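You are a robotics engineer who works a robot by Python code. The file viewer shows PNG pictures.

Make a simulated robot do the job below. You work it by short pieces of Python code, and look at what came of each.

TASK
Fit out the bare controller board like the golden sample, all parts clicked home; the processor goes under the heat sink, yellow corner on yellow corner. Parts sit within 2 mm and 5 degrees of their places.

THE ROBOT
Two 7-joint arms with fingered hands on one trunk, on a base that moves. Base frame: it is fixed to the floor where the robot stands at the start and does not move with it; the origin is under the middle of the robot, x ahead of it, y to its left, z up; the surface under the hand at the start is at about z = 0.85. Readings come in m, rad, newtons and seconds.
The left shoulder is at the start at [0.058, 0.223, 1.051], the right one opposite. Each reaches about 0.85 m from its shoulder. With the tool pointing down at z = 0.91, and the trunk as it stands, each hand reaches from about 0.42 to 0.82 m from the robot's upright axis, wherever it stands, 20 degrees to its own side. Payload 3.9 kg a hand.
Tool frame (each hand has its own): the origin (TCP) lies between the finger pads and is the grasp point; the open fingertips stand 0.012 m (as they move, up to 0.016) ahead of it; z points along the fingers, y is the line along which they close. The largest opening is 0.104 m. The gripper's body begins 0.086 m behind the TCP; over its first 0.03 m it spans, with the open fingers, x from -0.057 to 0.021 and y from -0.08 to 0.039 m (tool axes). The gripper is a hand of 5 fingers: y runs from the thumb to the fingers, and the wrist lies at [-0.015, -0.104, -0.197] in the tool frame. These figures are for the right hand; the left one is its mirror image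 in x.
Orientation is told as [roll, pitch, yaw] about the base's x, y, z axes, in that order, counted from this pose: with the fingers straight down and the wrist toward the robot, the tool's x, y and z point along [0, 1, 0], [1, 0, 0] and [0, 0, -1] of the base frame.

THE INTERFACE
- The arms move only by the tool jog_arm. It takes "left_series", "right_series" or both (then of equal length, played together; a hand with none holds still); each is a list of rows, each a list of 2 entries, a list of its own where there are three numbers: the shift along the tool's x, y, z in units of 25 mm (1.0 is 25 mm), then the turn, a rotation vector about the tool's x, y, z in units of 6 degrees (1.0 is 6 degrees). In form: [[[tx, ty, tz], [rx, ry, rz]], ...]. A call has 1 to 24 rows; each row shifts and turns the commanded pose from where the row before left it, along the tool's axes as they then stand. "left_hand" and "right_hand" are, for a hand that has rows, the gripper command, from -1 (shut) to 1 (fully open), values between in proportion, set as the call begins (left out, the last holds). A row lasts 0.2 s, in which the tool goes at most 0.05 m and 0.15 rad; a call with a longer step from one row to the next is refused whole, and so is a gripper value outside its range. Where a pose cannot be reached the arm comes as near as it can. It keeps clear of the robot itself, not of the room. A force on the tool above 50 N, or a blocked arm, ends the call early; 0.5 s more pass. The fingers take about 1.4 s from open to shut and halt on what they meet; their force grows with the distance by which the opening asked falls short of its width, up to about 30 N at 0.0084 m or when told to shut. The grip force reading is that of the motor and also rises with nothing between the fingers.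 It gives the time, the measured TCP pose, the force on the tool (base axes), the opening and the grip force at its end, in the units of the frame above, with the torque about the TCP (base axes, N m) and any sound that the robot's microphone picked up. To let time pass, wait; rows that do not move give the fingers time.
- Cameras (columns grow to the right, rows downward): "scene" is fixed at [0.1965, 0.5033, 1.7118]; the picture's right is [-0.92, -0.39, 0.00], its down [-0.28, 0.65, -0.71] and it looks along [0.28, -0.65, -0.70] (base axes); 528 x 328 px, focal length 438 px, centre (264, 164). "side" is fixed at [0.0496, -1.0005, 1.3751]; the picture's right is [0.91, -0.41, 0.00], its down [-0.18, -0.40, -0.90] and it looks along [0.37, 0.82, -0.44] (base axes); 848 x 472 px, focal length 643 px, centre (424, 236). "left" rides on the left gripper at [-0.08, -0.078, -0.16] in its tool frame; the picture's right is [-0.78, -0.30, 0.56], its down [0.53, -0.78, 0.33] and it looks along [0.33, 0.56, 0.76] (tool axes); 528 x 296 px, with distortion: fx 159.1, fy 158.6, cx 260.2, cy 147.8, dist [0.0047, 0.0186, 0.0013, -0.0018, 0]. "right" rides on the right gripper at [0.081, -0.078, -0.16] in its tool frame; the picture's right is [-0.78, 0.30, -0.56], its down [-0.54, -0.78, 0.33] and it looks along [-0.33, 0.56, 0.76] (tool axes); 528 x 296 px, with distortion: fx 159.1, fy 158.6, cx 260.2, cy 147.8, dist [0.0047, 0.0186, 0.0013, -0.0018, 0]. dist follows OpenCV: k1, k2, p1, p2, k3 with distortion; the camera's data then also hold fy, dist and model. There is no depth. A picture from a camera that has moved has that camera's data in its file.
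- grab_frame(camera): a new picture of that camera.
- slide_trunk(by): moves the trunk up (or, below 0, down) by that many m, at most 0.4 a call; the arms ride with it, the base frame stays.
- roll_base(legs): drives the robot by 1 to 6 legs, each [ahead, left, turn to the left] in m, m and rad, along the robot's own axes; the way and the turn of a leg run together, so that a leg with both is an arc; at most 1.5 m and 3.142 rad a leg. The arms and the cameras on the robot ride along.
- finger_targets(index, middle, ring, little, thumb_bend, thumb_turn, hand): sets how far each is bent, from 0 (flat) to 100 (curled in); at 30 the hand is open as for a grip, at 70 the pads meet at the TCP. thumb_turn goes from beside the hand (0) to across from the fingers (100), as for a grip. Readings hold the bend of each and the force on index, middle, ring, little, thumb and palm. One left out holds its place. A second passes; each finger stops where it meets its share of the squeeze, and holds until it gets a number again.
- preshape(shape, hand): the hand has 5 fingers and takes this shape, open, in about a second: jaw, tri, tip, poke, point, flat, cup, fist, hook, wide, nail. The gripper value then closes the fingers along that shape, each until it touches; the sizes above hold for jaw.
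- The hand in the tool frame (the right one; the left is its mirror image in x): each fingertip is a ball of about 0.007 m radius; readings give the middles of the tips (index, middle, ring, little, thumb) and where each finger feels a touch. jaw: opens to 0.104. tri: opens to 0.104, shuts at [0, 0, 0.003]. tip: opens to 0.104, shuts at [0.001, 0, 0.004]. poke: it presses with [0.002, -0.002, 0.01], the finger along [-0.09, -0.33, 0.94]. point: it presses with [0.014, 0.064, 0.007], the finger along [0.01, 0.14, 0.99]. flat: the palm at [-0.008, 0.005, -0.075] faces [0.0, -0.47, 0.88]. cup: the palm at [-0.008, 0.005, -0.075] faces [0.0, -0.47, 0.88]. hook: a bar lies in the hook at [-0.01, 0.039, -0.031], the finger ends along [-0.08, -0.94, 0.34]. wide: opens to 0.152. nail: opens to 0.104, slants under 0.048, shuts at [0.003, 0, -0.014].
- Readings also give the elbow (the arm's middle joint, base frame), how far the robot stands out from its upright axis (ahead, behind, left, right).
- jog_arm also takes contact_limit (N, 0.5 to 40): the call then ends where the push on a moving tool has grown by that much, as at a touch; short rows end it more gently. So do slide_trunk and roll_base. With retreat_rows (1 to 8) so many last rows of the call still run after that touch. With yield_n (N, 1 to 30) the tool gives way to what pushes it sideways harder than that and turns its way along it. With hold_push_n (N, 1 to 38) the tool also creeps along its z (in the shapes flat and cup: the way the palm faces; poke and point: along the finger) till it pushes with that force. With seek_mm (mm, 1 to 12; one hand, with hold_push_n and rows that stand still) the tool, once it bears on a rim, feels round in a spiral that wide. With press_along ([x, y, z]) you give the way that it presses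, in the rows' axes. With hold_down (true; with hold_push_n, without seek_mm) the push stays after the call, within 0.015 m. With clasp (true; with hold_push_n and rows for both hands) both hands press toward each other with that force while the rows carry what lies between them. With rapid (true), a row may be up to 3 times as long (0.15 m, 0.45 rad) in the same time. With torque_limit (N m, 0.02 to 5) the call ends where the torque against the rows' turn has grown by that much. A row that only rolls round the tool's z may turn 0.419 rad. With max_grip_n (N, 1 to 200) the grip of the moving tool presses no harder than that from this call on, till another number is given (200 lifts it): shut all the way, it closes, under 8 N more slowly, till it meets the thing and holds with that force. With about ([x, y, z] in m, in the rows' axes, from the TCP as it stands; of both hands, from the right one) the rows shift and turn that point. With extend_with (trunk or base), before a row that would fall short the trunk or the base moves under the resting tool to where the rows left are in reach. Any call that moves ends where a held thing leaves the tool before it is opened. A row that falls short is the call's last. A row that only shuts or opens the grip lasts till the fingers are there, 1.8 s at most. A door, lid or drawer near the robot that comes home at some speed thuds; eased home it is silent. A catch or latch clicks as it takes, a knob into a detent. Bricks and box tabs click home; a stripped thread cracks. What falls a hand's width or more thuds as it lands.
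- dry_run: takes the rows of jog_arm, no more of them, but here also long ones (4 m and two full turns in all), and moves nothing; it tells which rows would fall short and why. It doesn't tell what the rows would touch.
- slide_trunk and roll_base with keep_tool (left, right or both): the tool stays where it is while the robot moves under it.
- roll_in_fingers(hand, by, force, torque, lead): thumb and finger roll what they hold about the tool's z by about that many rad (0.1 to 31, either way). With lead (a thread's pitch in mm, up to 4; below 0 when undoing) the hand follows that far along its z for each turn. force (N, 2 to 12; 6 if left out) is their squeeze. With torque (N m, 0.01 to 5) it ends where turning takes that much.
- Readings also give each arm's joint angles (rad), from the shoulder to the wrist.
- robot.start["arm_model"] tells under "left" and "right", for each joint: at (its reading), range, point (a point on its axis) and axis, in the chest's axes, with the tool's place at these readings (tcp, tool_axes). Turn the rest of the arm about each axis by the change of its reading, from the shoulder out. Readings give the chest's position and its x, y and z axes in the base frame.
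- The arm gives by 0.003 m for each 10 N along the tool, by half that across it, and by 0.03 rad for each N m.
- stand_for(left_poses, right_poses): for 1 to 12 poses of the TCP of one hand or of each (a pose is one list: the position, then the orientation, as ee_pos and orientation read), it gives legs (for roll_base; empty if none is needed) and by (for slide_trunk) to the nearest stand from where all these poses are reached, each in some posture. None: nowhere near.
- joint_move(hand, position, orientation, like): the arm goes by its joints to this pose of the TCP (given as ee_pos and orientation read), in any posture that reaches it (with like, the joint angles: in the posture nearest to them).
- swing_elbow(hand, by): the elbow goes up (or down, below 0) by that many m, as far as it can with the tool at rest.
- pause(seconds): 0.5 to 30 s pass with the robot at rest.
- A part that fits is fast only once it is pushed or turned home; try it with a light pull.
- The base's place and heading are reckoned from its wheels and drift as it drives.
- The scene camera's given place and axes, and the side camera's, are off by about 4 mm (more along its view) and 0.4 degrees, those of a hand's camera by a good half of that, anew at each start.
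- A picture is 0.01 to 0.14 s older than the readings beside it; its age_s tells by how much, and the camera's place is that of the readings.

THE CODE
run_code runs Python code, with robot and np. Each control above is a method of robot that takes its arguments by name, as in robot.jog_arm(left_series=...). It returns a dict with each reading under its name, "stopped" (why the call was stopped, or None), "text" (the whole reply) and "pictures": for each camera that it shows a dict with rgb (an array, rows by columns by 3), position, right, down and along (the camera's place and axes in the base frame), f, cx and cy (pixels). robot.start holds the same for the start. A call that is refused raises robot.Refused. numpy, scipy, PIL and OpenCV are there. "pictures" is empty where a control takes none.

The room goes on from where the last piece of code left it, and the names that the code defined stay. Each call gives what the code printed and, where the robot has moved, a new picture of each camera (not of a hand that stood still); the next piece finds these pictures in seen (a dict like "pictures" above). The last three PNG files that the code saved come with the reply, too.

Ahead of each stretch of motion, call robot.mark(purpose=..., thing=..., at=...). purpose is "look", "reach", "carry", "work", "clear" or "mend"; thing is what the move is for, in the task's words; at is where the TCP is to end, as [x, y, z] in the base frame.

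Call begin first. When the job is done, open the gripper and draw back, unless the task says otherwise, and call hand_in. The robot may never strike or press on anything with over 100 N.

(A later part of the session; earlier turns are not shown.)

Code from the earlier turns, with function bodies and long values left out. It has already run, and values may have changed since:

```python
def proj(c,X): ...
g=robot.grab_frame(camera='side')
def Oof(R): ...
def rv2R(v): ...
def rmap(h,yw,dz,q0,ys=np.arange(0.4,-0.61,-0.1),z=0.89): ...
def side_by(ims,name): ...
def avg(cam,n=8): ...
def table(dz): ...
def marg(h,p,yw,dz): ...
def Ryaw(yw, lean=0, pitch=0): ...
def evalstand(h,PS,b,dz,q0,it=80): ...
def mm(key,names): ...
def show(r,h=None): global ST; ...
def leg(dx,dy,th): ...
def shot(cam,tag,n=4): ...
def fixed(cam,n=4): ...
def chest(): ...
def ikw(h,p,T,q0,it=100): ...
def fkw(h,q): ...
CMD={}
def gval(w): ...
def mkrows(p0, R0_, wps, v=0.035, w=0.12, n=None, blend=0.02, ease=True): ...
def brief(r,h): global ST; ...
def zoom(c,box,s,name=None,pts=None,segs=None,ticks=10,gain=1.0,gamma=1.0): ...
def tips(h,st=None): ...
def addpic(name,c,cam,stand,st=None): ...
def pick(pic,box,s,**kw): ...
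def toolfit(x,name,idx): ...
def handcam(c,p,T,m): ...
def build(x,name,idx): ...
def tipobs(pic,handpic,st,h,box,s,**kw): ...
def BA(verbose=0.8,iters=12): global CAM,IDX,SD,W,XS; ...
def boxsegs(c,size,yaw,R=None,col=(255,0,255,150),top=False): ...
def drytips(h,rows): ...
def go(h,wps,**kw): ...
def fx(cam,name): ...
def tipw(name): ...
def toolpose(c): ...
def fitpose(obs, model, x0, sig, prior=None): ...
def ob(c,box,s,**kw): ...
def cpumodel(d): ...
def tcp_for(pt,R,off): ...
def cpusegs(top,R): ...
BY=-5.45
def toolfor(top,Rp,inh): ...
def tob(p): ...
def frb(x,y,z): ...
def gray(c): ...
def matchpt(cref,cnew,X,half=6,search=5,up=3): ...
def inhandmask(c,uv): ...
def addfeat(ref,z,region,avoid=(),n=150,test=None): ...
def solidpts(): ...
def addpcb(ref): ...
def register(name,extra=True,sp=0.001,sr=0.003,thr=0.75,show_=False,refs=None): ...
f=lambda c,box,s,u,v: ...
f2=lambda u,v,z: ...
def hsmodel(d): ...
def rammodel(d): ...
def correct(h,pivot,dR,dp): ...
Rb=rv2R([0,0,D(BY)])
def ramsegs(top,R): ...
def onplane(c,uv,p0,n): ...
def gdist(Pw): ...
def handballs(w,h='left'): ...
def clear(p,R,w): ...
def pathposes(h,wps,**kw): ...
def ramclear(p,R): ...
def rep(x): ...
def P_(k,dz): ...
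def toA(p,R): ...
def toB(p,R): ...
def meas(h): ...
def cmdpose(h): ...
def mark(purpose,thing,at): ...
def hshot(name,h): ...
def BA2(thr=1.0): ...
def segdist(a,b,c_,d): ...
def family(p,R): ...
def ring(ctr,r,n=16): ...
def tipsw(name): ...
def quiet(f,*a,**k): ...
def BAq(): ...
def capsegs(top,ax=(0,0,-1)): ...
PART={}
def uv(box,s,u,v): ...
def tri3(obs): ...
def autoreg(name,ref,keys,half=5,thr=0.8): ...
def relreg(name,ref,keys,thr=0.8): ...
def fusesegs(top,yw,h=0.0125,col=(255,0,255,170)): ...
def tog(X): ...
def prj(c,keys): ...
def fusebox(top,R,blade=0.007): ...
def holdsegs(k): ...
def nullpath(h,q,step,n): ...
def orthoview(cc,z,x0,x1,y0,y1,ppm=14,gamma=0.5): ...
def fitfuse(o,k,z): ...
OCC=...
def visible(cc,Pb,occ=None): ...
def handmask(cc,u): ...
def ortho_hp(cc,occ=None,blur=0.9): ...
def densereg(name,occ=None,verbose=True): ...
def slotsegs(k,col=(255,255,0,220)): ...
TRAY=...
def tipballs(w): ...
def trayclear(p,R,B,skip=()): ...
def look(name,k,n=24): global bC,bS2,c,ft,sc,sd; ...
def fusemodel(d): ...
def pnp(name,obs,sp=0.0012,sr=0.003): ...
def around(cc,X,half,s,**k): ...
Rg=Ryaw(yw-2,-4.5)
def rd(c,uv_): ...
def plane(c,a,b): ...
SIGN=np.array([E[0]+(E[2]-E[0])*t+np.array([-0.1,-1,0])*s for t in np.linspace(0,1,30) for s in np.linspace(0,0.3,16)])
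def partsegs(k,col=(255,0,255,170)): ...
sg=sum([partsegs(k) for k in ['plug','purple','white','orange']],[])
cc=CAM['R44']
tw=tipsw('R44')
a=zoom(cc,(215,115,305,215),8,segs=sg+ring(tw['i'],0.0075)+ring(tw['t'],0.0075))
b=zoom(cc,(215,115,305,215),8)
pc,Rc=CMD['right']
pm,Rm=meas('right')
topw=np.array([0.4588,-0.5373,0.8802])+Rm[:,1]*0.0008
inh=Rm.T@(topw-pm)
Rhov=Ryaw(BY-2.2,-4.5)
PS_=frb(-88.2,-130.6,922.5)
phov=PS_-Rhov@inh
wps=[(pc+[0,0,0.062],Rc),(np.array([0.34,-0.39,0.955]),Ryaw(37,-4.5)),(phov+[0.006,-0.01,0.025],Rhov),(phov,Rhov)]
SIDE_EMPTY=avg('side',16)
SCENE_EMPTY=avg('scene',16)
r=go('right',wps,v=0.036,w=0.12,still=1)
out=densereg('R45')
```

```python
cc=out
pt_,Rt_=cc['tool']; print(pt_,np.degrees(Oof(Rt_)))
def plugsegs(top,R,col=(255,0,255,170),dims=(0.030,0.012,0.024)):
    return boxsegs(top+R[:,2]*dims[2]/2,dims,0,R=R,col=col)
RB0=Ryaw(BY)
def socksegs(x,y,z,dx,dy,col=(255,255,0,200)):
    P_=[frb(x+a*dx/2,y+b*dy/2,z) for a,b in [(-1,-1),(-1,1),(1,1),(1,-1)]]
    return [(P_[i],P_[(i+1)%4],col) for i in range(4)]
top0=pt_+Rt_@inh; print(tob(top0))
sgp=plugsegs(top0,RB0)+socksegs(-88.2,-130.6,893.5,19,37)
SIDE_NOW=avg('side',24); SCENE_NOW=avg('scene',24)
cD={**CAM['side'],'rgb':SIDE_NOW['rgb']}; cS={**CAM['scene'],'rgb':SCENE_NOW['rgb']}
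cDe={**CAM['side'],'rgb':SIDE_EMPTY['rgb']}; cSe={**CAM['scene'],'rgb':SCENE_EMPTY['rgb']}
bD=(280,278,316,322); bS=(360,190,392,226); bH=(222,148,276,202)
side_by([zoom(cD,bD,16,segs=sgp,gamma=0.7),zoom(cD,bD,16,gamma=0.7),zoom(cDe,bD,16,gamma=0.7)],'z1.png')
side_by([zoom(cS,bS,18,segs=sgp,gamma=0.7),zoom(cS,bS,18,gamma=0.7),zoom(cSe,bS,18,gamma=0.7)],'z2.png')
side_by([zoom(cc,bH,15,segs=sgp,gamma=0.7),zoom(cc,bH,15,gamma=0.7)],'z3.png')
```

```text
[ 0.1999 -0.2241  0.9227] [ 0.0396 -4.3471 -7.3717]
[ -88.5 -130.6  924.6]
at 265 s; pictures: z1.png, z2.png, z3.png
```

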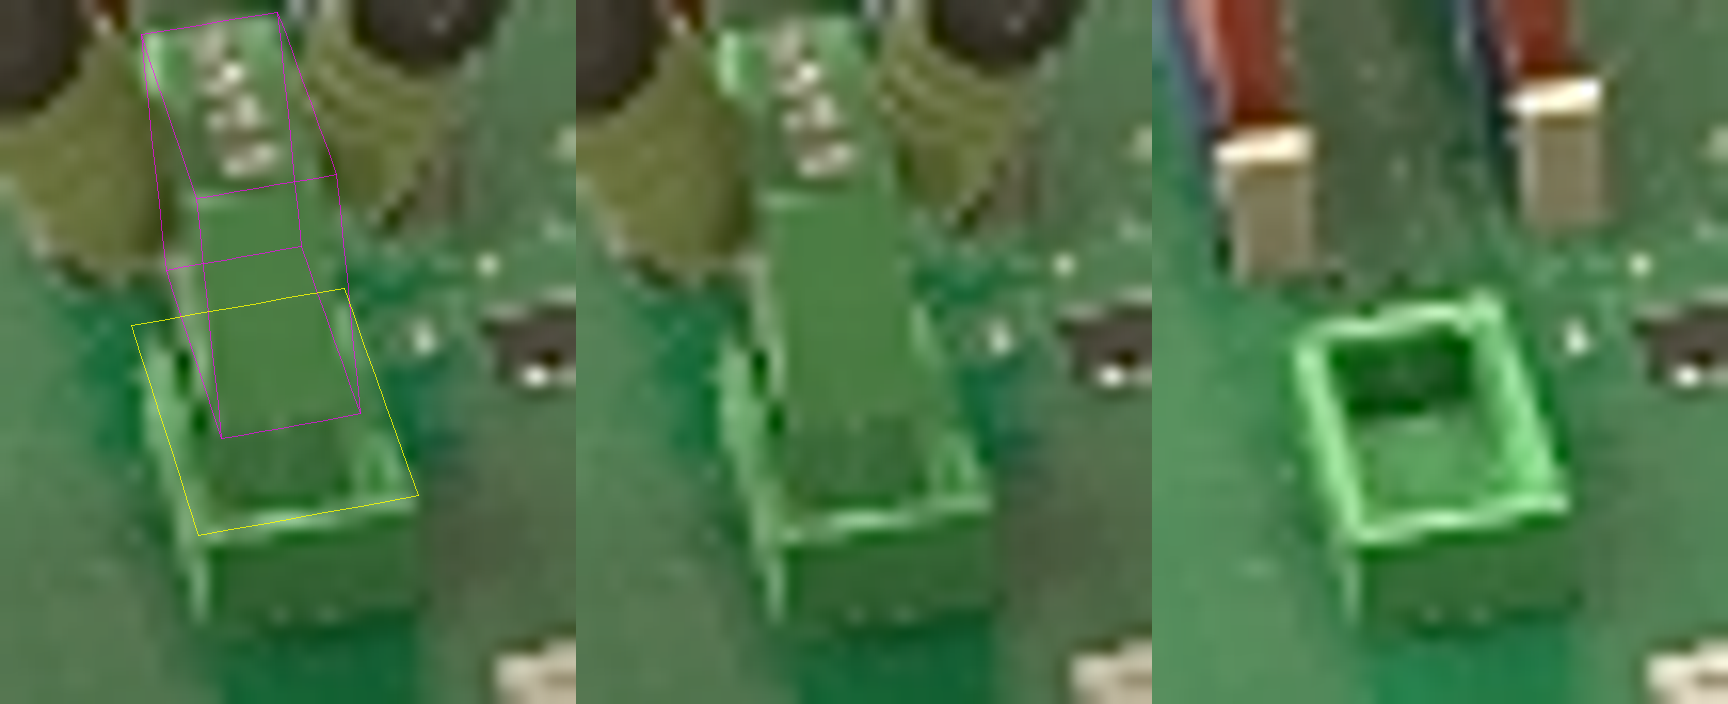

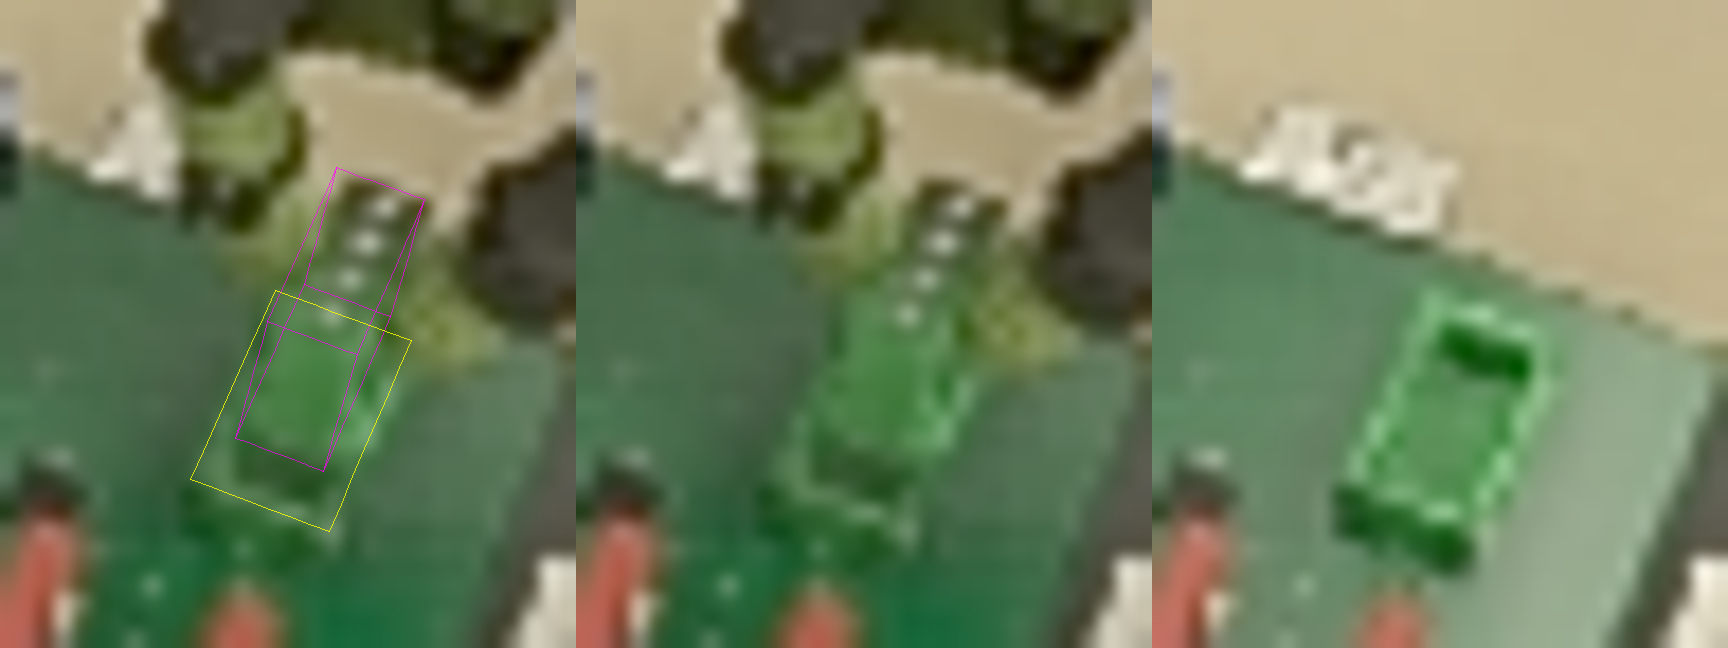

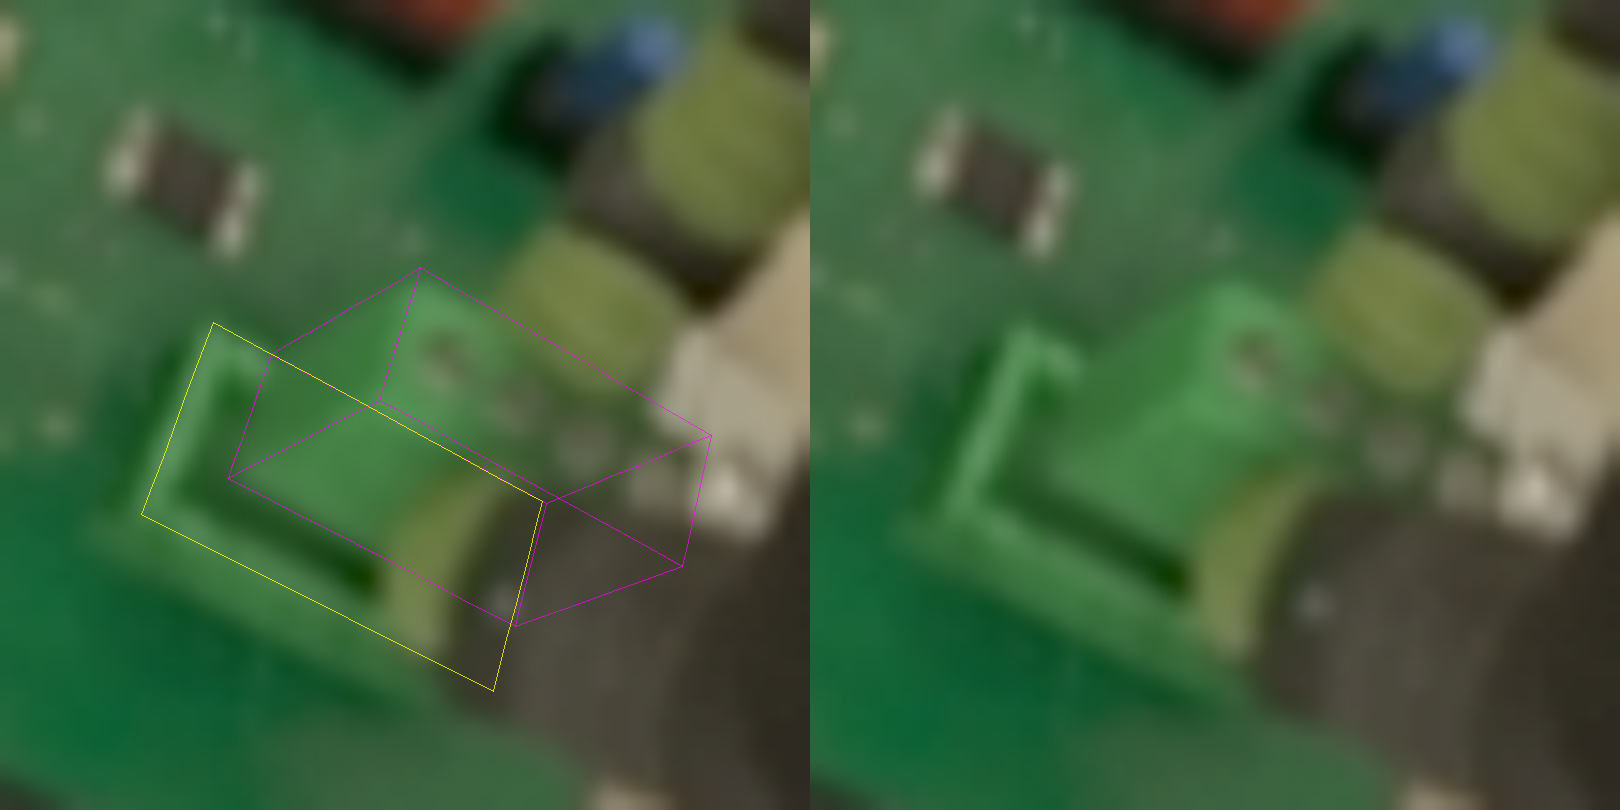

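```python
def stretch(c,box,lo=2,hi=98):
    im=np.asarray(c['rgb']).astype(float)
    g=im@np.array([0.3,0.59,0.11])
    sub=g[box[1]:box[3],box[0]:box[2]]
    a,b=np.percentile(sub,[lo,hi])
    o=np.clip((g-a)/(b-a),0,1)*255
    return {**c,'rgb':np.repeat(o[...,None],3,2)}
bD=(284,278,312,318)
cDs=stretch(cD,bD,12,90)
side_by([zoom(cDs,bD,24,segs=sgp),zoom(cDs,bD,24)],'z1.png')
bH=(228,160,272,198)
cHs=stretch(cc,bH,10,95)
side_by([zoom(cHs,bH,20,segs=sgp),zoom(cHs,bH,20)],'z3.png')
g=np.asarray(cD['rgb']).astype(float)@np.array([0.3,0.59,0.11])
print('    ',np.arange(287,307))
for v_ in range(286,313): print(v_,g[v_,287:307].round(0).astype(int))
for k_,X_ in {'nTL':(-6,-15,0),'nTR':(6,-15,0),'nBL':(-6,-15,-24),'nBR':(6,-15,-24)}.items():
    t_=tob(top0); print(k_,proj(cD,frb(t_[0]+X_[0],t_[1]+X_[1],t_[2]+X_[2])))
```

```text
Traceback (most recent call last):
  File "code181", line 10, in <module>
    side_by([zoom(cDs,bD,24,segs=sgp),zoom(cDs,bD,24)],'z1.png')
             ~~~~^^^^^^^^^^^^^^^^^^^^
  File "code20", line 5, in zoom
    im=Image.fromarray(rgb).crop(box); im=im.resize((im.width*s,im.height*s),Image.BICUBIC); d=ImageDraw.Draw(im,'RGBA')
       ~~~~~~~~~~~~~~~^^^^^
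TypeError: Cannot handle this data type: (1, 1, 3), <f8
at 265 s; pictures: none, as the robot has not moved
```

```python
def stretch(c,box,lo=2,hi=98):
    im=np.asarray(c['rgb']).astype(float)
    g=im@np.array([0.3,0.59,0.11])
    sub=g[box[1]:box[3],box[0]:box[2]]
    a,b=np.percentile(sub,[lo,hi])
    o=np.clip((g-a)/(b-a),0,1)*255
    return {**c,'rgb':np.repeat(o[...,None],3,2).astype(np.uint8)}
bD=(284,278,312,318)
cDs=stretch(cD,bD,12,90)
side_by([zoom(cDs,bD,24,segs=sgp),zoom(cDs,bD,24)],'z1.png')
bH=(228,160,272,198)
cHs=stretch(cc,bH,10,95)
side_by([zoom(cHs,bH,20,segs=sgp),zoom(cHs,bH,20)],'z3.png')
g=np.asarray(cD['rgb']).astype(float)@np.array([0.3,0.59,0.11])
print('   ',np.arange(287,307))
for v_ in range(286,313): print(v_,g[v_,287:307].round(0).astype(int))
for k_,X_ in {'nTL':(-6,-15,0),'nTR':(6,-15,0),'nBL':(-6,-15,-24),'nBR':(6,-15,-24)}.items():
    t_=tob(top0); print(k_,proj(cD,frb(t_[0]+X_[0],t_[1]+X_[1],t_[2]+X_[2])))
```

```text
[287 288 289 290 291 292 293 294 295 296 297 298 299 300 301 302 303 304 305 306]
286 [66 53 56 51 58 54 75 67 66 60 67 77 66 59 72 73 71 63 63 75]
287 [ 65  59  50  54  62  56  71  85 105 157 102  73  65  38  56  56  60  78  76  74]
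288 [ 68  59  50  55  58  57  56 142 119 103  81  73  81  31  52  54  57  74  75  45]
289 [64 64 50 39 64 56 52 53 53 53 67 64 83 42 45 55 55 73 75 53]
290 [ 65  62  46  35  78 111 100  87  75  73  72  69  71  56  51  55  59  79  33  54]
291 [66 58 42 32 55 76 71 71 73 73 74 69 72 67 85 62 82 25 48 55]
292 [66 51 37 34 59 80 72 73 73 73 73 71 71 73 79 70 51 39 64 65]
293 [64 49 39 60 73 77 71 73 73 73 73 71 72 62 68 82 67 88 67 74]
294 [ 72  71  67 101 115  79  72  73  73  74  73  73  73  84  61  64  62  74  73  57]
295 [ 76  38  44  66 107  72  72  73  74  74  74  73  74  72  43  45  57  67  52  51]
296 [ 54  44  41  54 103  84  72  74  74  75  75  73  72  72  55  64  46  46  47  65]
297 [ 53  55  43  36 110  94  70  73  72  73  72  72  72  68 105  44  60  64  65  70]
298 [ 52  49  57  43  97  96  67  72  74  73  74  72  72  68 113  71  67  61  84 124]
299 [ 54  55  86  54  83 117  67  69  70  71  72  71  70  68 102  82  52  77  68 166]
300 [ 50  47 112 111  22 131  65  69  70  71  71  70  69  70  81  88  67  63  66  64]
301 [ 50  76 119 113  38 115  65  67  68  73  71  71  71  71  69  74  60  44  47  44]
302 [ 52  43 113 110  56  97  68  67  67  72  71  70  72  72  70  71  62  47  49  57]
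303 [ 52  47 131 120 100  45  72  67  67  70  73  71  73  69  65  66  70  47  46  56]
304 [ 51  47 108 114  94  27  76  63  66  62  78  56  56  52  69  73  61  51  40  57]
305 [ 52  45 103 112  81  49  57  57  57  56  61  59  57  51  68  79  93  76  42  42]
306 [ 57  53  68 106  85  55  61  53  56  55  62  57  53  52  61  83  86 101  35  40]
307 [ 59  72  52 101  81  65  55  52  59  56  63  52  55  54  51  90  69 113  67  41]
308 [65 56 52 88 98 88 48 55 50 60 59 56 52 51 41 81 70 90 73 47]
309 [ 62  56  52  64 109  89  64  51  42  45  51  51  46  73  78 101 112 116 101  45]
310 [ 61  49  41  50 115 100  75  80  89 133 152 152 126 111  82  70  52  46  49  46]
311 [ 55  65  43  40 112  99 120  84  88  84  54  44  43  48  46  48  49  50  54  46]
312 [57 52 54 49 85 78 38 42 45 47 47 51 52 52 52 51 51 50 52 47]
nTL [292.2969 290.4028]
nTR [301.076  288.8906]
nBL [293.8707 305.4059]
nBR [302.541  303.8505]
at 265 s; pictures: z1.png, z3.png
```

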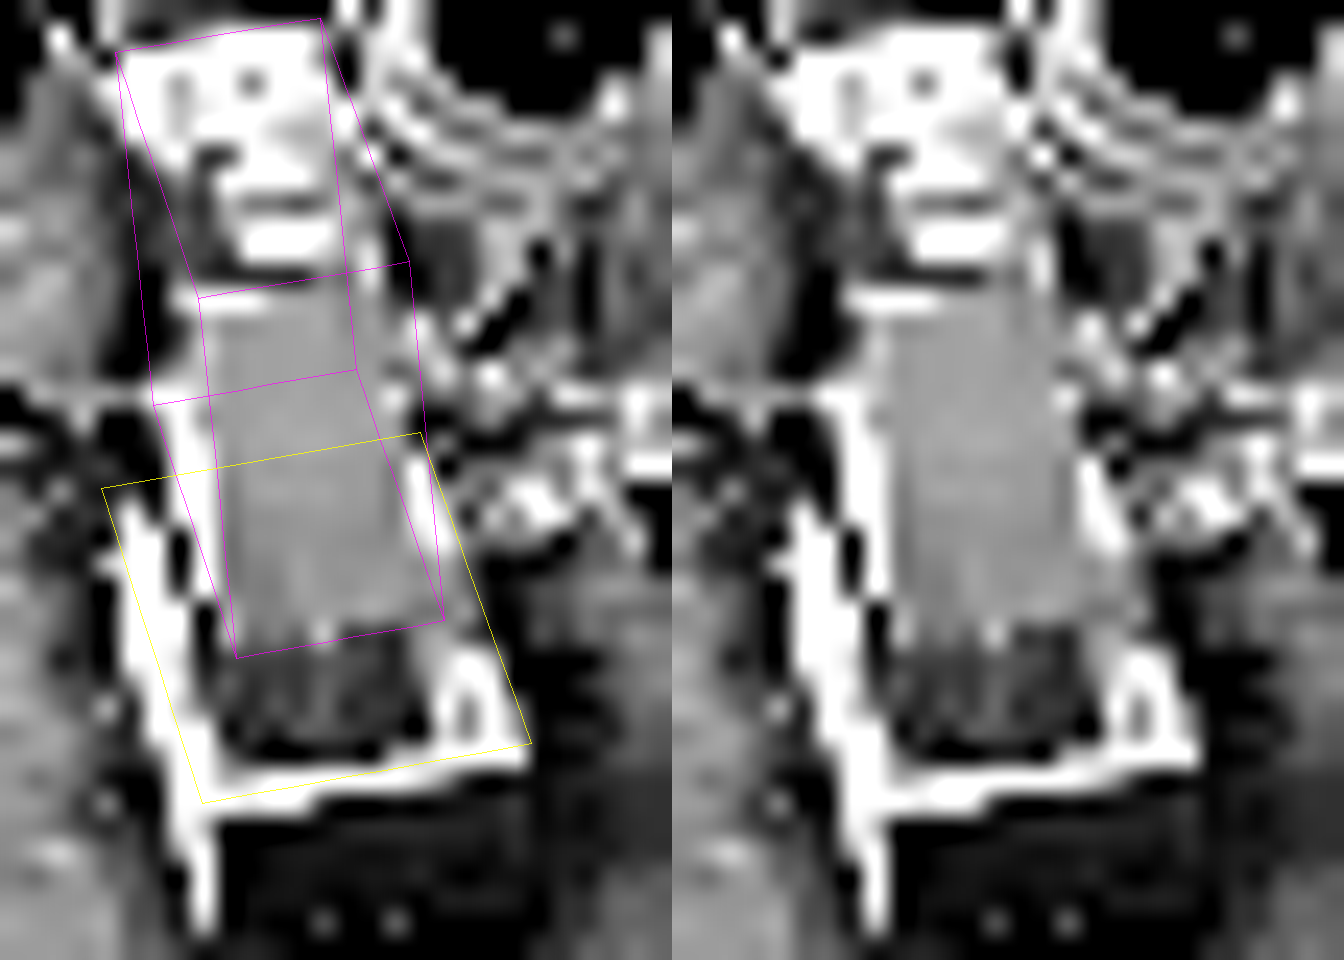

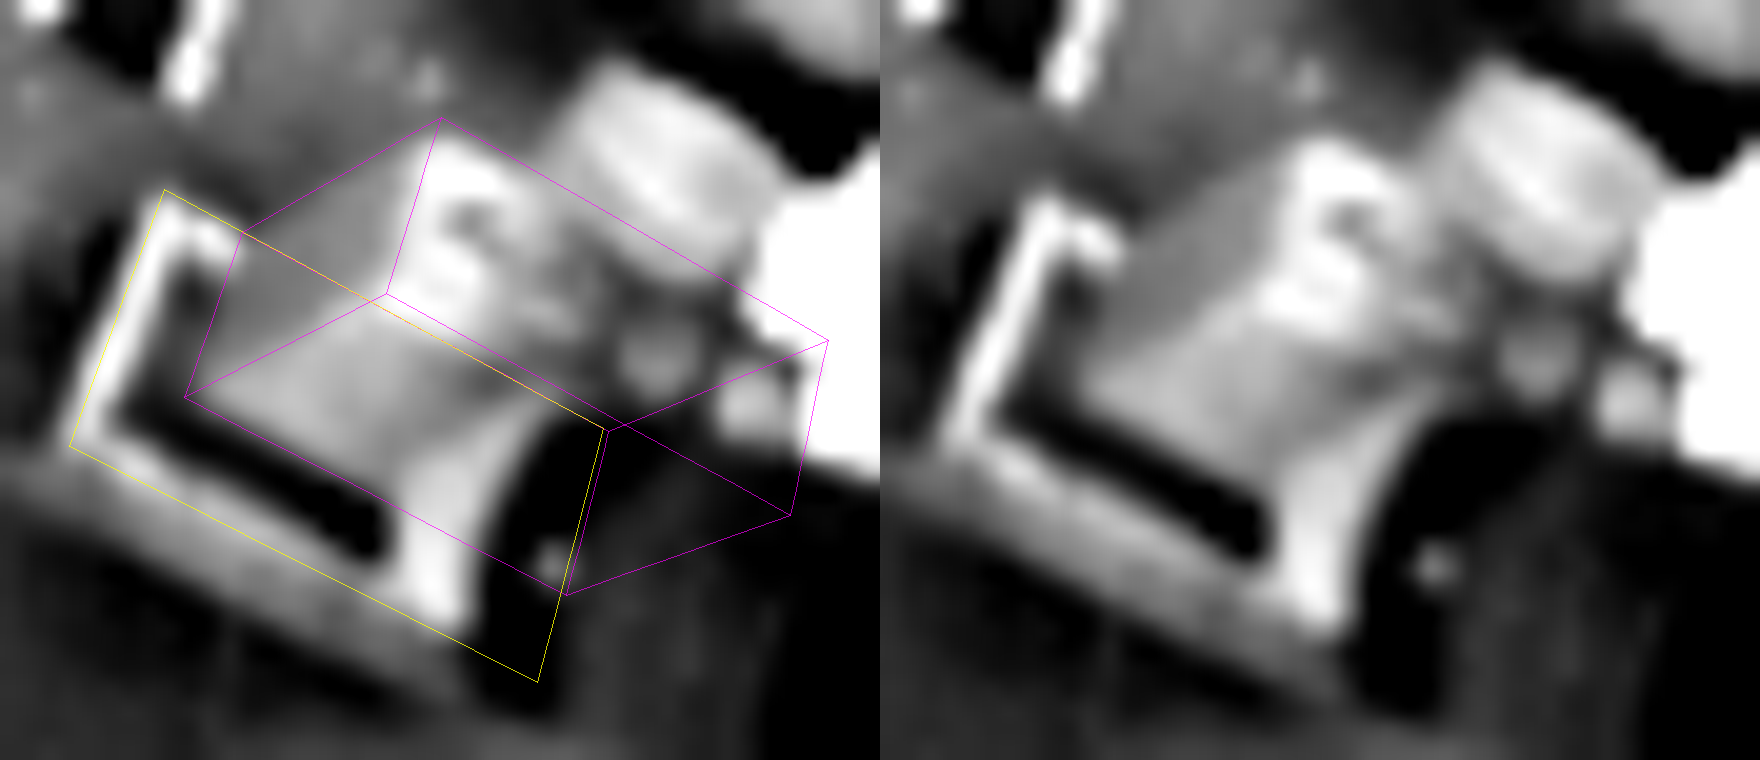

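```python
pc,Rc=CMD['right']
dR=rv2R(np.array([0,0,np.radians(1.6)]))
p1,R1_=correct('right',top0,dR,Rb@np.array([0.0006,0,0])) if False else (top0+dR@(pc-top0)+(frb(0.6,0,0)-frb(0,0,0)), dR@Rc)
print(pc,p1,np.degrees(Oof(R1_)))
r=go('right',[(p1-[0,0,0.004],R1_),(p1-[0,0,0.0165],R1_)],v=0.002,blend=0.002,contact_limit=6,still=2)
print(r.get('heard'), r.get('right_touch'))
hshot('R46','right')
cc=densereg('R46'); pt_,Rt_=cc['tool']; top1=pt_+Rt_@inh; print(tob(top1),CMD['right'][0])
sgp=plugsegs(top1,RB0)+socksegs(-88.2,-130.6,893.5,19,37)
cD=fx('side','R46'); bD=(280,282,316,322); bH=(222,148,276,202)
side_by([zoom(cD,bD,16,segs=sgp,gamma=0.7),zoom(cD,bD,16,gamma=0.7),zoom(cc,bH,12,segs=sgp,gamma=0.7)],'z1.png')
```

```text
[ 0.2002 -0.2242  0.9226] [ 0.2009 -0.2242  0.9226] [ 0.   -4.5  -6.05]
stopped: None | t: 267.8 | ee_pos: [0.199, -0.2217, 0.9063] | orientation: [-0.001, -0.076, -0.095] | contact_force: [-0.8, -0.4, 2.0] | mean force: [-1.17, -0.84, 1.77] | moment: [0.01, 0.02, -0.01] | gripper_width: 0.0054 | gripper_force: 14.8 | bend: [67.0, 100.0, 100.0, 100.0, 69.0, 100.0] | finger forces: [14.4, 0.0, 0.1, 0.0, 15.1, 0.0] | fingertips: [[0.0017, 0.0091, 0.0038], [-0.0081, -0.0031, -0.0588], [-0.0248, -0.0039, -0.0656], [-0.037, -0.0051, -0.0709], [0.001, -0.0096, 0.0036]] | touch: [[0.0013, 0.008, 0.0043], -, -, -, [0.0007, -0.0059, 0.0043]] | joint angles: [2.339, 0.279, -2.005, 2.072, 1.435, -1.581, 2.32] | right joints allow a turn about the tool's z of: [1.396, -4.887]
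  miss mm [1.4 0.8 0.2] deg [-0.04  0.15 -0.21] rows 13
None [[0.0013, 0.008, 0.0043], None, None, None, [0.0007, -0.0059, 0.0043]]
pnp R46 9 median px 0.14 tool-cmd [0.5 0.8 0.2] mrad [ 0.7 -0.9 -0.7]
[ -87.1 -129.8  908.2] [ 0.2009 -0.2242  0.9061]
at 268 s; pictures: scene, right, side, z1.png
```

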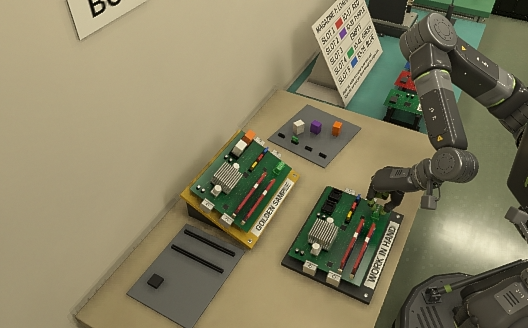

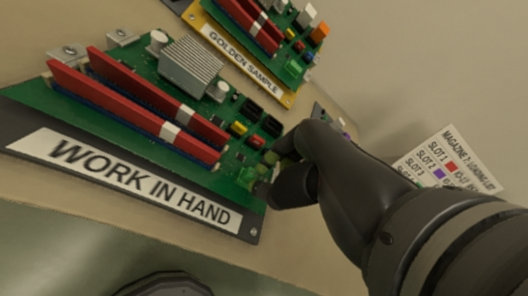

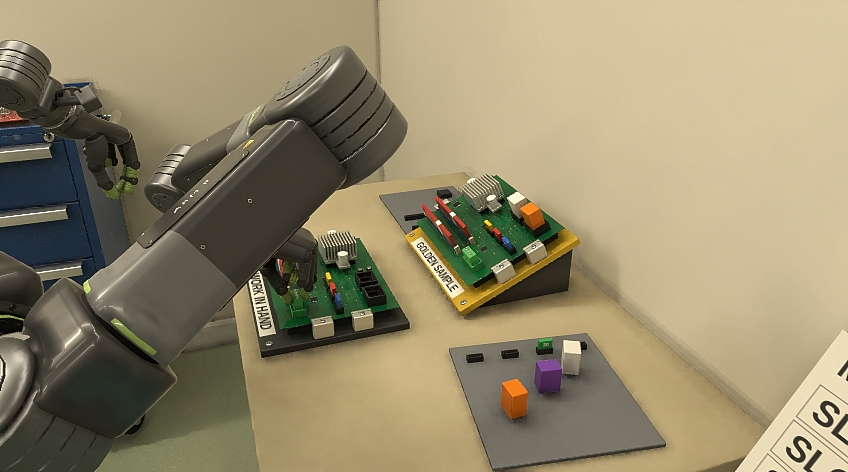

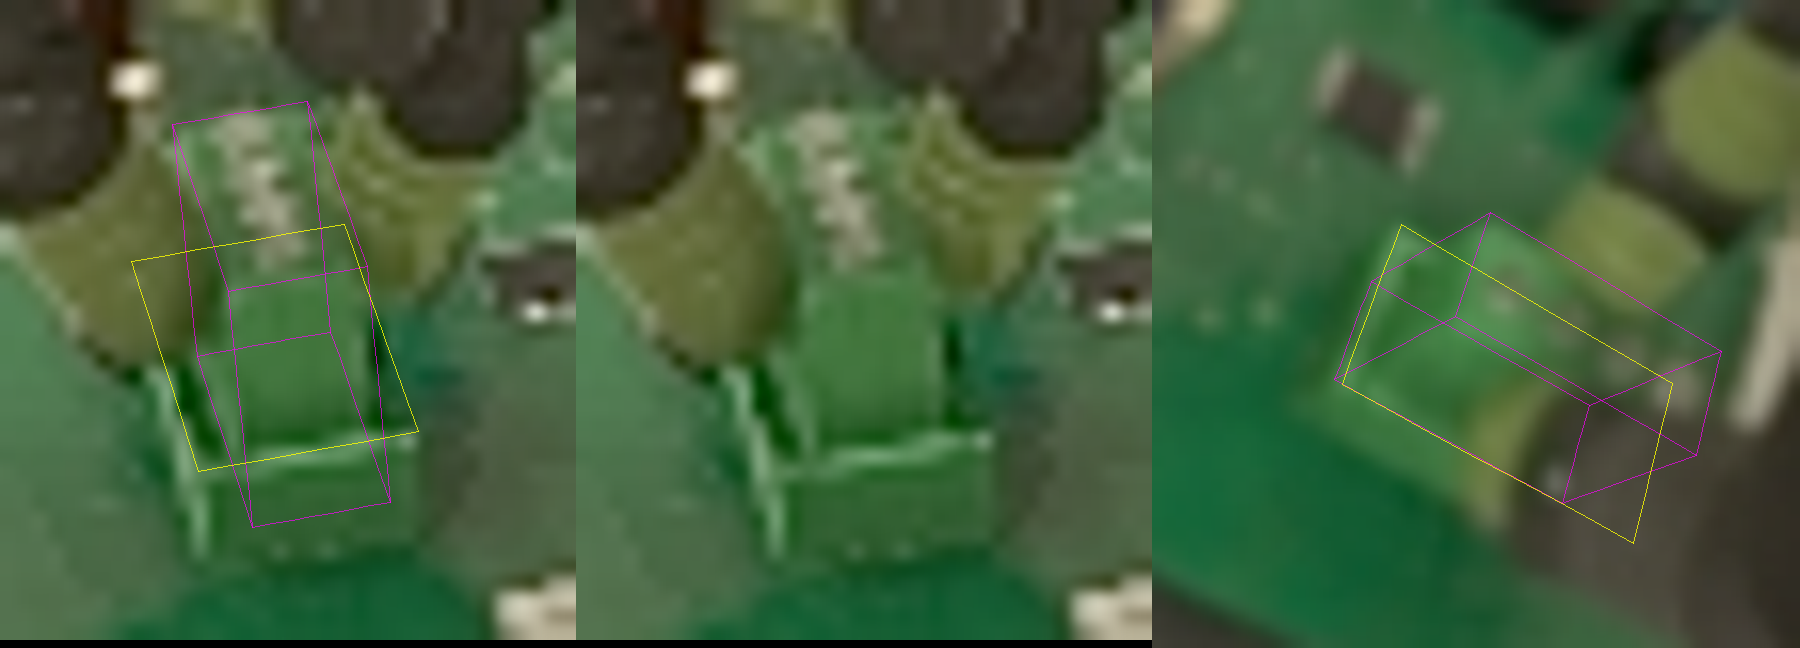

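```python
pc,Rc=CMD['right']
mark('work','green terminal plug',pc-[0,0,0.002])
r=go('right',[(pc+[-0.0004,-0.0003,-0.0085],Rc)],v=0.0015,contact_limit=11,still=2)
print(r.get('heard'), r.get('right_touch'), CMD['right'][0], meas('right')[0])
```

```text
stopped: stopped in row 7 (right hand): the force on the tool changed by as much as was asked; the commanded pose now lies on the row's line, as far along as the tool got | t: 269.7 | ee_pos: [0.1983, -0.2237, 0.9059] | orientation: [0.006, -0.08, -0.096] | contact_force: [-2.2, 0.0, 2.9] | moment: [0.01, 0.02, 0.01] | gripper_width: 0.0053 | gripper_force: 15.0 | bend: [67.0, 100.0, 100.0, 100.0, 69.0, 100.0] | finger forces: [14.4, 0.0, 0.0, 0.0, 16.3, 0.0] | fingertips: [[0.0017, 0.0091, 0.0038], [-0.0081, -0.0031, -0.0588], [-0.0248, -0.0039, -0.0656], [-0.037, -0.0051, -0.0709], [0.0007, -0.0114, 0.0026]] | touch: [[0.001, 0.0059, 0.0038], -, -, -, [0.0006, -0.0059, 0.0042]] | joint angles: [2.335, 0.281, -2.005, 2.079, 1.424, -1.583, 2.33] | right joints allow a turn about the tool's z of: [1.396, -4.887] | heard: snap | stopped in row 7 (right hand): the force on the tool changed by as much as was asked; the commanded pose now lies on the row's line, as far along as the tool got
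  miss mm [ 1.1 -0.9  8.3] deg [ 0.33 -0.12 -0.23] rows 10
  cmd now [ 0.2008 -0.2247  0.9046] [-0.03 -4.5  -6.02]
snap [[0.001, 0.0059, 0.0038], None, None, None, [0.0006, -0.0059, 0.0042]] [ 0.2008 -0.2247  0.9046] [ 0.2016 -0.2254  0.9059]
at 270 s; pictures: scene, side
```

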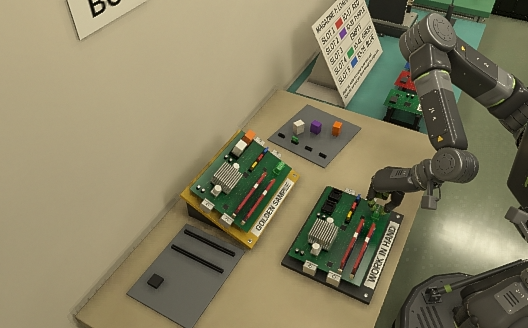

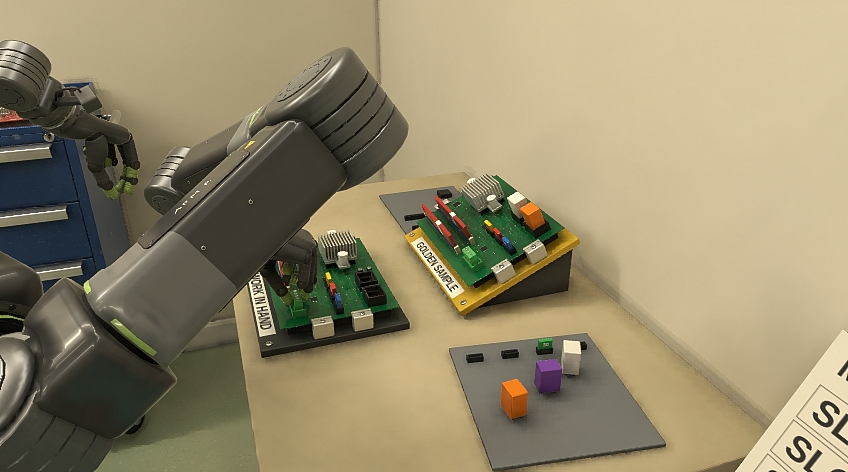

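```python
pc,Rc=CMD['right']
r=go('right',[(pc+[-0.0005,0,0.0047],Rc)],v=0.0016,contact_limit=9,still=3)
print(r.get('heard'), r.get('right_touch'), CMD['right'][0], meas('right')[0])
hshot('R47','right')
cc=densereg('R47'); pt_,Rt_=cc['tool']; top1=pt_+Rt_@inh; print(tob(top1),CMD['right'][0])
sgp=plugsegs(frb(-88.2,-130.6,906.5),RB0)+socksegs(-88.2,-130.6,893.5,19,37)
cD=fx('side','R47')
side_by([zoom(cD,bD,16,segs=sgp,gamma=0.7),zoom(cD,bD,16,gamma=0.7),zoom(cc,bH,12,segs=sgp,gamma=0.7)],'z1.png')
```

```text
stopped: None | t: 271.5 | ee_pos: [0.1981, -0.2234, 0.9065] | orientation: [0.002, -0.075, -0.096] | contact_force: [-1.2, -0.9, -7.7] | mean force: [-0.94, -0.11, -7.5] | moment: [0.01, 0.04, -0.01] | gripper_width: 0.0051 | gripper_force: 15.0 | bend: [67.0, 100.0, 100.0, 100.0, 69.0, 100.0] | finger forces: [12.7, 0.0, 0.0, 0.1, 13.6, 0.0] | fingertips: [[0.0017, 0.0091, 0.0038], [-0.0081, -0.0031, -0.0588], [-0.0248, -0.0039, -0.0656], [-0.037, -0.0051, -0.0709], [0.0007, -0.0114, 0.0026]] | touch: [[0.0018, 0.0061, 0.0046], -, -, -, [0.0006, -0.0062, 0.0037]] | joint angles: [2.337, 0.283, -2.0, 2.082, 1.429, -1.587, 2.328] | right joints allow a turn about the tool's z of: [1.396, -4.887]
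  miss mm [ 1.1 -0.4 -2.8] deg [ 0.16  0.18 -0.28] rows 8
None [[0.0018, 0.0061, 0.0046], None, None, None, [0.0006, -0.0062, 0.0037]] [ 0.2003 -0.2247  0.9093] [ 0.2014 -0.2251  0.9065]
pnp R47 10 median px 0.16 tool-cmd [ 0.7  0.5 -2. ] mrad [-0.1  0.9  1.9]
[ -87.5 -130.6  909.2] [ 0.2003 -0.2247  0.9093]
at 272 s; pictures: scene, side, z1.png
```

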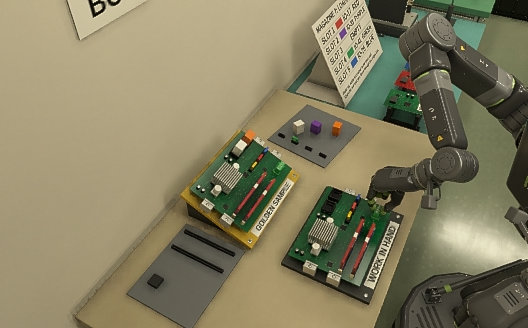

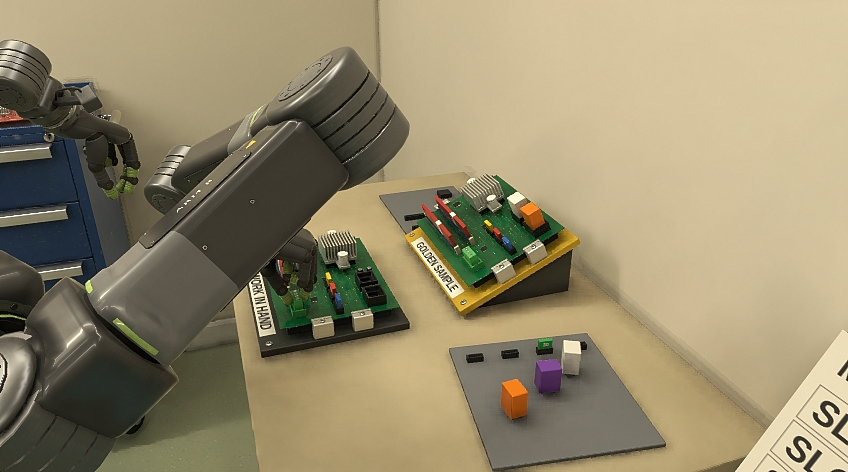

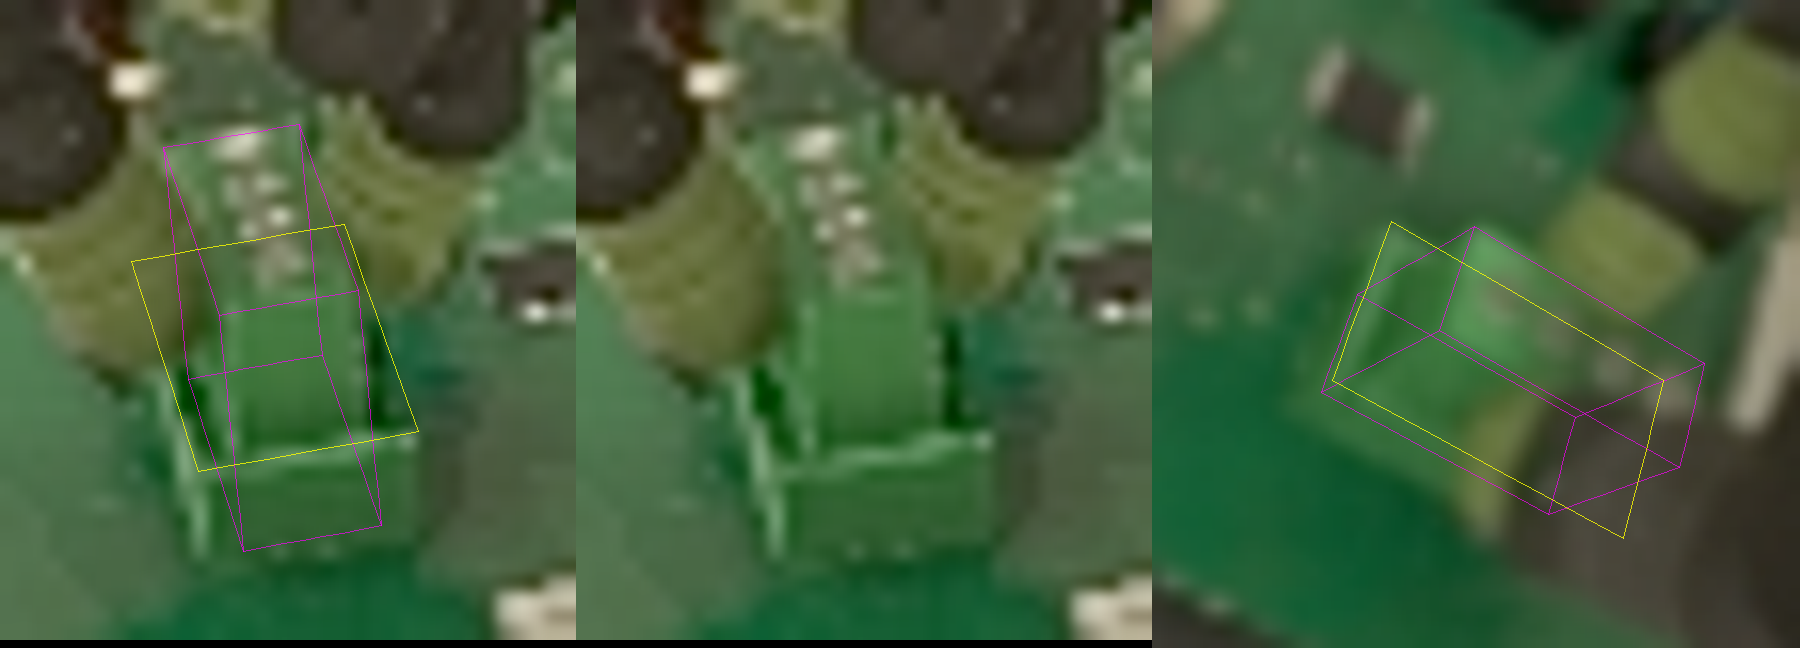

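```python
TRAY.pop('plug',None)
OCC.append(((-95,-82),(-146,-115),907))
B=tipballs(0.033)
c=PART['white']['c']; yw=PART['white']['yaw']
Rg=Ryaw(yw-1,-3)
pg=c+np.array([0,0,-0.0055])+Rg[:,1]*0.0-Rg[:,0]*0.0005
print(trayclear(pg,Rg,B,skip=('white',)), trayclear(pg,Rg,B))
pc,Rc=CMD['right']
wps=[(pc+[0,0,0.035],Rc),(np.array([0.35,-0.36,0.955]),Ryaw(-20,-3.5)),(pg+[-0.004,0.004,0.052],Rg),(pg+[0,0,0.028],Rg)]
go('right',wps+[(pg,Rg)],v=0.04,w=0.13,dry=True)
PP=pathposes('right',wps,v=0.04,w=0.13)
q=np.array(ST['right_joint angles'])
for (p,R) in list(PP)+[(pg,Rg)]:
    pB,RB=toB(p,R)
    o=ikw('right',pB,RB,q)
    q=o[0] if isinstance(o,tuple) else o
    J=fkw('right',q)[2]
    JA=np.array([toA(j,np.eye(3))[0] for j in J])
    dj=[np.linalg.norm(SIGN-j,axis=1).min() for j in JA[3:]]
    camp=p+R@np.array([0.081,-0.078,-0.16])
    Hw=p+(R@(B[:,:3].T/1000)).T
    print(p.round(3),np.round(dj,3),'gold cam',gdist(camp[None]).round(0),'gold',np.round((gdist(Hw)-B[:,3]).min(),1), q.round(2),JA[3].round(2))
print([(a['range']) for a in robot.start['arm_model']['right']['joints']] if 'joints' in robot.start['arm_model']['right'] else robot.start['arm_model']['right'].keys())
```

```text
{'purple': 19.8, 'orange': 71.3, 'fG': 25.5} {'white': 5.7, 'purple': 19.8, 'orange': 71.3, 'fG': 25.5}
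every row is in reach
right fingertips at the last pose, as now bent (base frame): [[0.497, -0.473, 0.886], [0.478, -0.472, 0.948], [0.468, -0.485, 0.955], [0.46, -0.495, 0.96], [0.479, -0.461, 0.886]]
[ 0.2   -0.225  0.925] [0.476 0.531 0.662 0.625] gold cam [367.] gold 200.3 [ 2.41  0.28 -2.02  2.08  1.48 -1.55  2.3 ] [ 0.19 -0.48  1.24]
[ 0.21  -0.234  0.945] [0.471 0.525 0.658 0.621] gold cam [364.] gold 197.9 [ 2.44  0.33 -2.01  2.07  1.51 -1.57  2.24] [ 0.19 -0.5   1.25]
[ 0.239 -0.26   0.947] [0.444 0.494 0.627 0.59 ] gold cam [334.] gold 171.8 [ 2.44  0.43 -2.04  2.08  1.47 -1.58  2.19] [ 0.2  -0.53  1.24]
[ 0.267 -0.285  0.949] [0.42  0.464 0.597 0.558] gold cam [306.] gold 146.6 [ 2.43  0.53 -2.06  2.07  1.44 -1.6   2.14] [ 0.2  -0.56  1.23]
[ 0.296 -0.311  0.951] [0.399 0.435 0.566 0.527] gold cam [280.] gold 125.7 [ 2.42  0.63 -2.07  2.05  1.39 -1.62  2.07] [ 0.21 -0.59  1.22]
[ 0.325 -0.337  0.953] [0.382 0.409 0.535 0.495] gold cam [258.] gold 114.4 [ 2.41  0.71 -2.08  2.01  1.35 -1.63  2.  ] [ 0.21 -0.61  1.2 ]
[ 0.354 -0.363  0.954] [0.368 0.386 0.504 0.464] gold cam [240.] gold 112.6 [ 2.39  0.79 -2.08  1.96  1.31 -1.64  1.93] [ 0.21 -0.63  1.19]
[ 0.383 -0.387  0.952] [0.356 0.363 0.472 0.432] gold cam [225.] gold 119.6 [ 2.36  0.85 -2.07  1.9   1.26 -1.64  1.86] [ 0.21 -0.65  1.18]
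[ 0.413 -0.412  0.948] [0.347 0.343 0.44  0.4  ] gold cam [206.] gold 125.2 [ 2.32  0.9  -2.06  1.82  1.22 -1.64  1.8 ] [ 0.21 -0.66  1.16]
[ 0.443 -0.436  0.945] [0.338 0.325 0.409 0.369] gold cam [180.] gold 133.4 [ 2.28  0.93 -2.04  1.72  1.18 -1.62  1.74] [ 0.21 -0.67  1.15]
[ 0.472 -0.461  0.942] [0.331 0.308 0.378 0.338] gold cam [161.] gold 145.6 [ 2.23  0.96 -2.01  1.61  1.15 -1.61  1.67] [ 0.22 -0.67  1.14]
[ 0.485 -0.472  0.928] [0.323 0.295 0.36  0.322] gold cam [148.] gold 149.1 [ 2.18  0.97 -1.98  1.57  1.12 -1.58  1.66] [ 0.22 -0.68  1.13]
[ 0.487 -0.474  0.917] [0.319 0.29  0.355 0.317] gold cam [141.] gold 148.1 [ 2.14  0.98 -1.97  1.57  1.1  -1.57  1.66] [ 0.22 -0.68  1.12]
[ 0.487 -0.474  0.889] [0.309 0.279 0.347 0.311] gold cam [126.] gold 143.4 [ 2.07  0.99 -1.95  1.59  1.06 -1.55  1.7 ] [ 0.22 -0.68  1.11]
dict_keys(['at', 'range', 'point', 'axis', 'slides', 'tcp', 'tool_axes'])
at 272 s; pictures: scene, side
```

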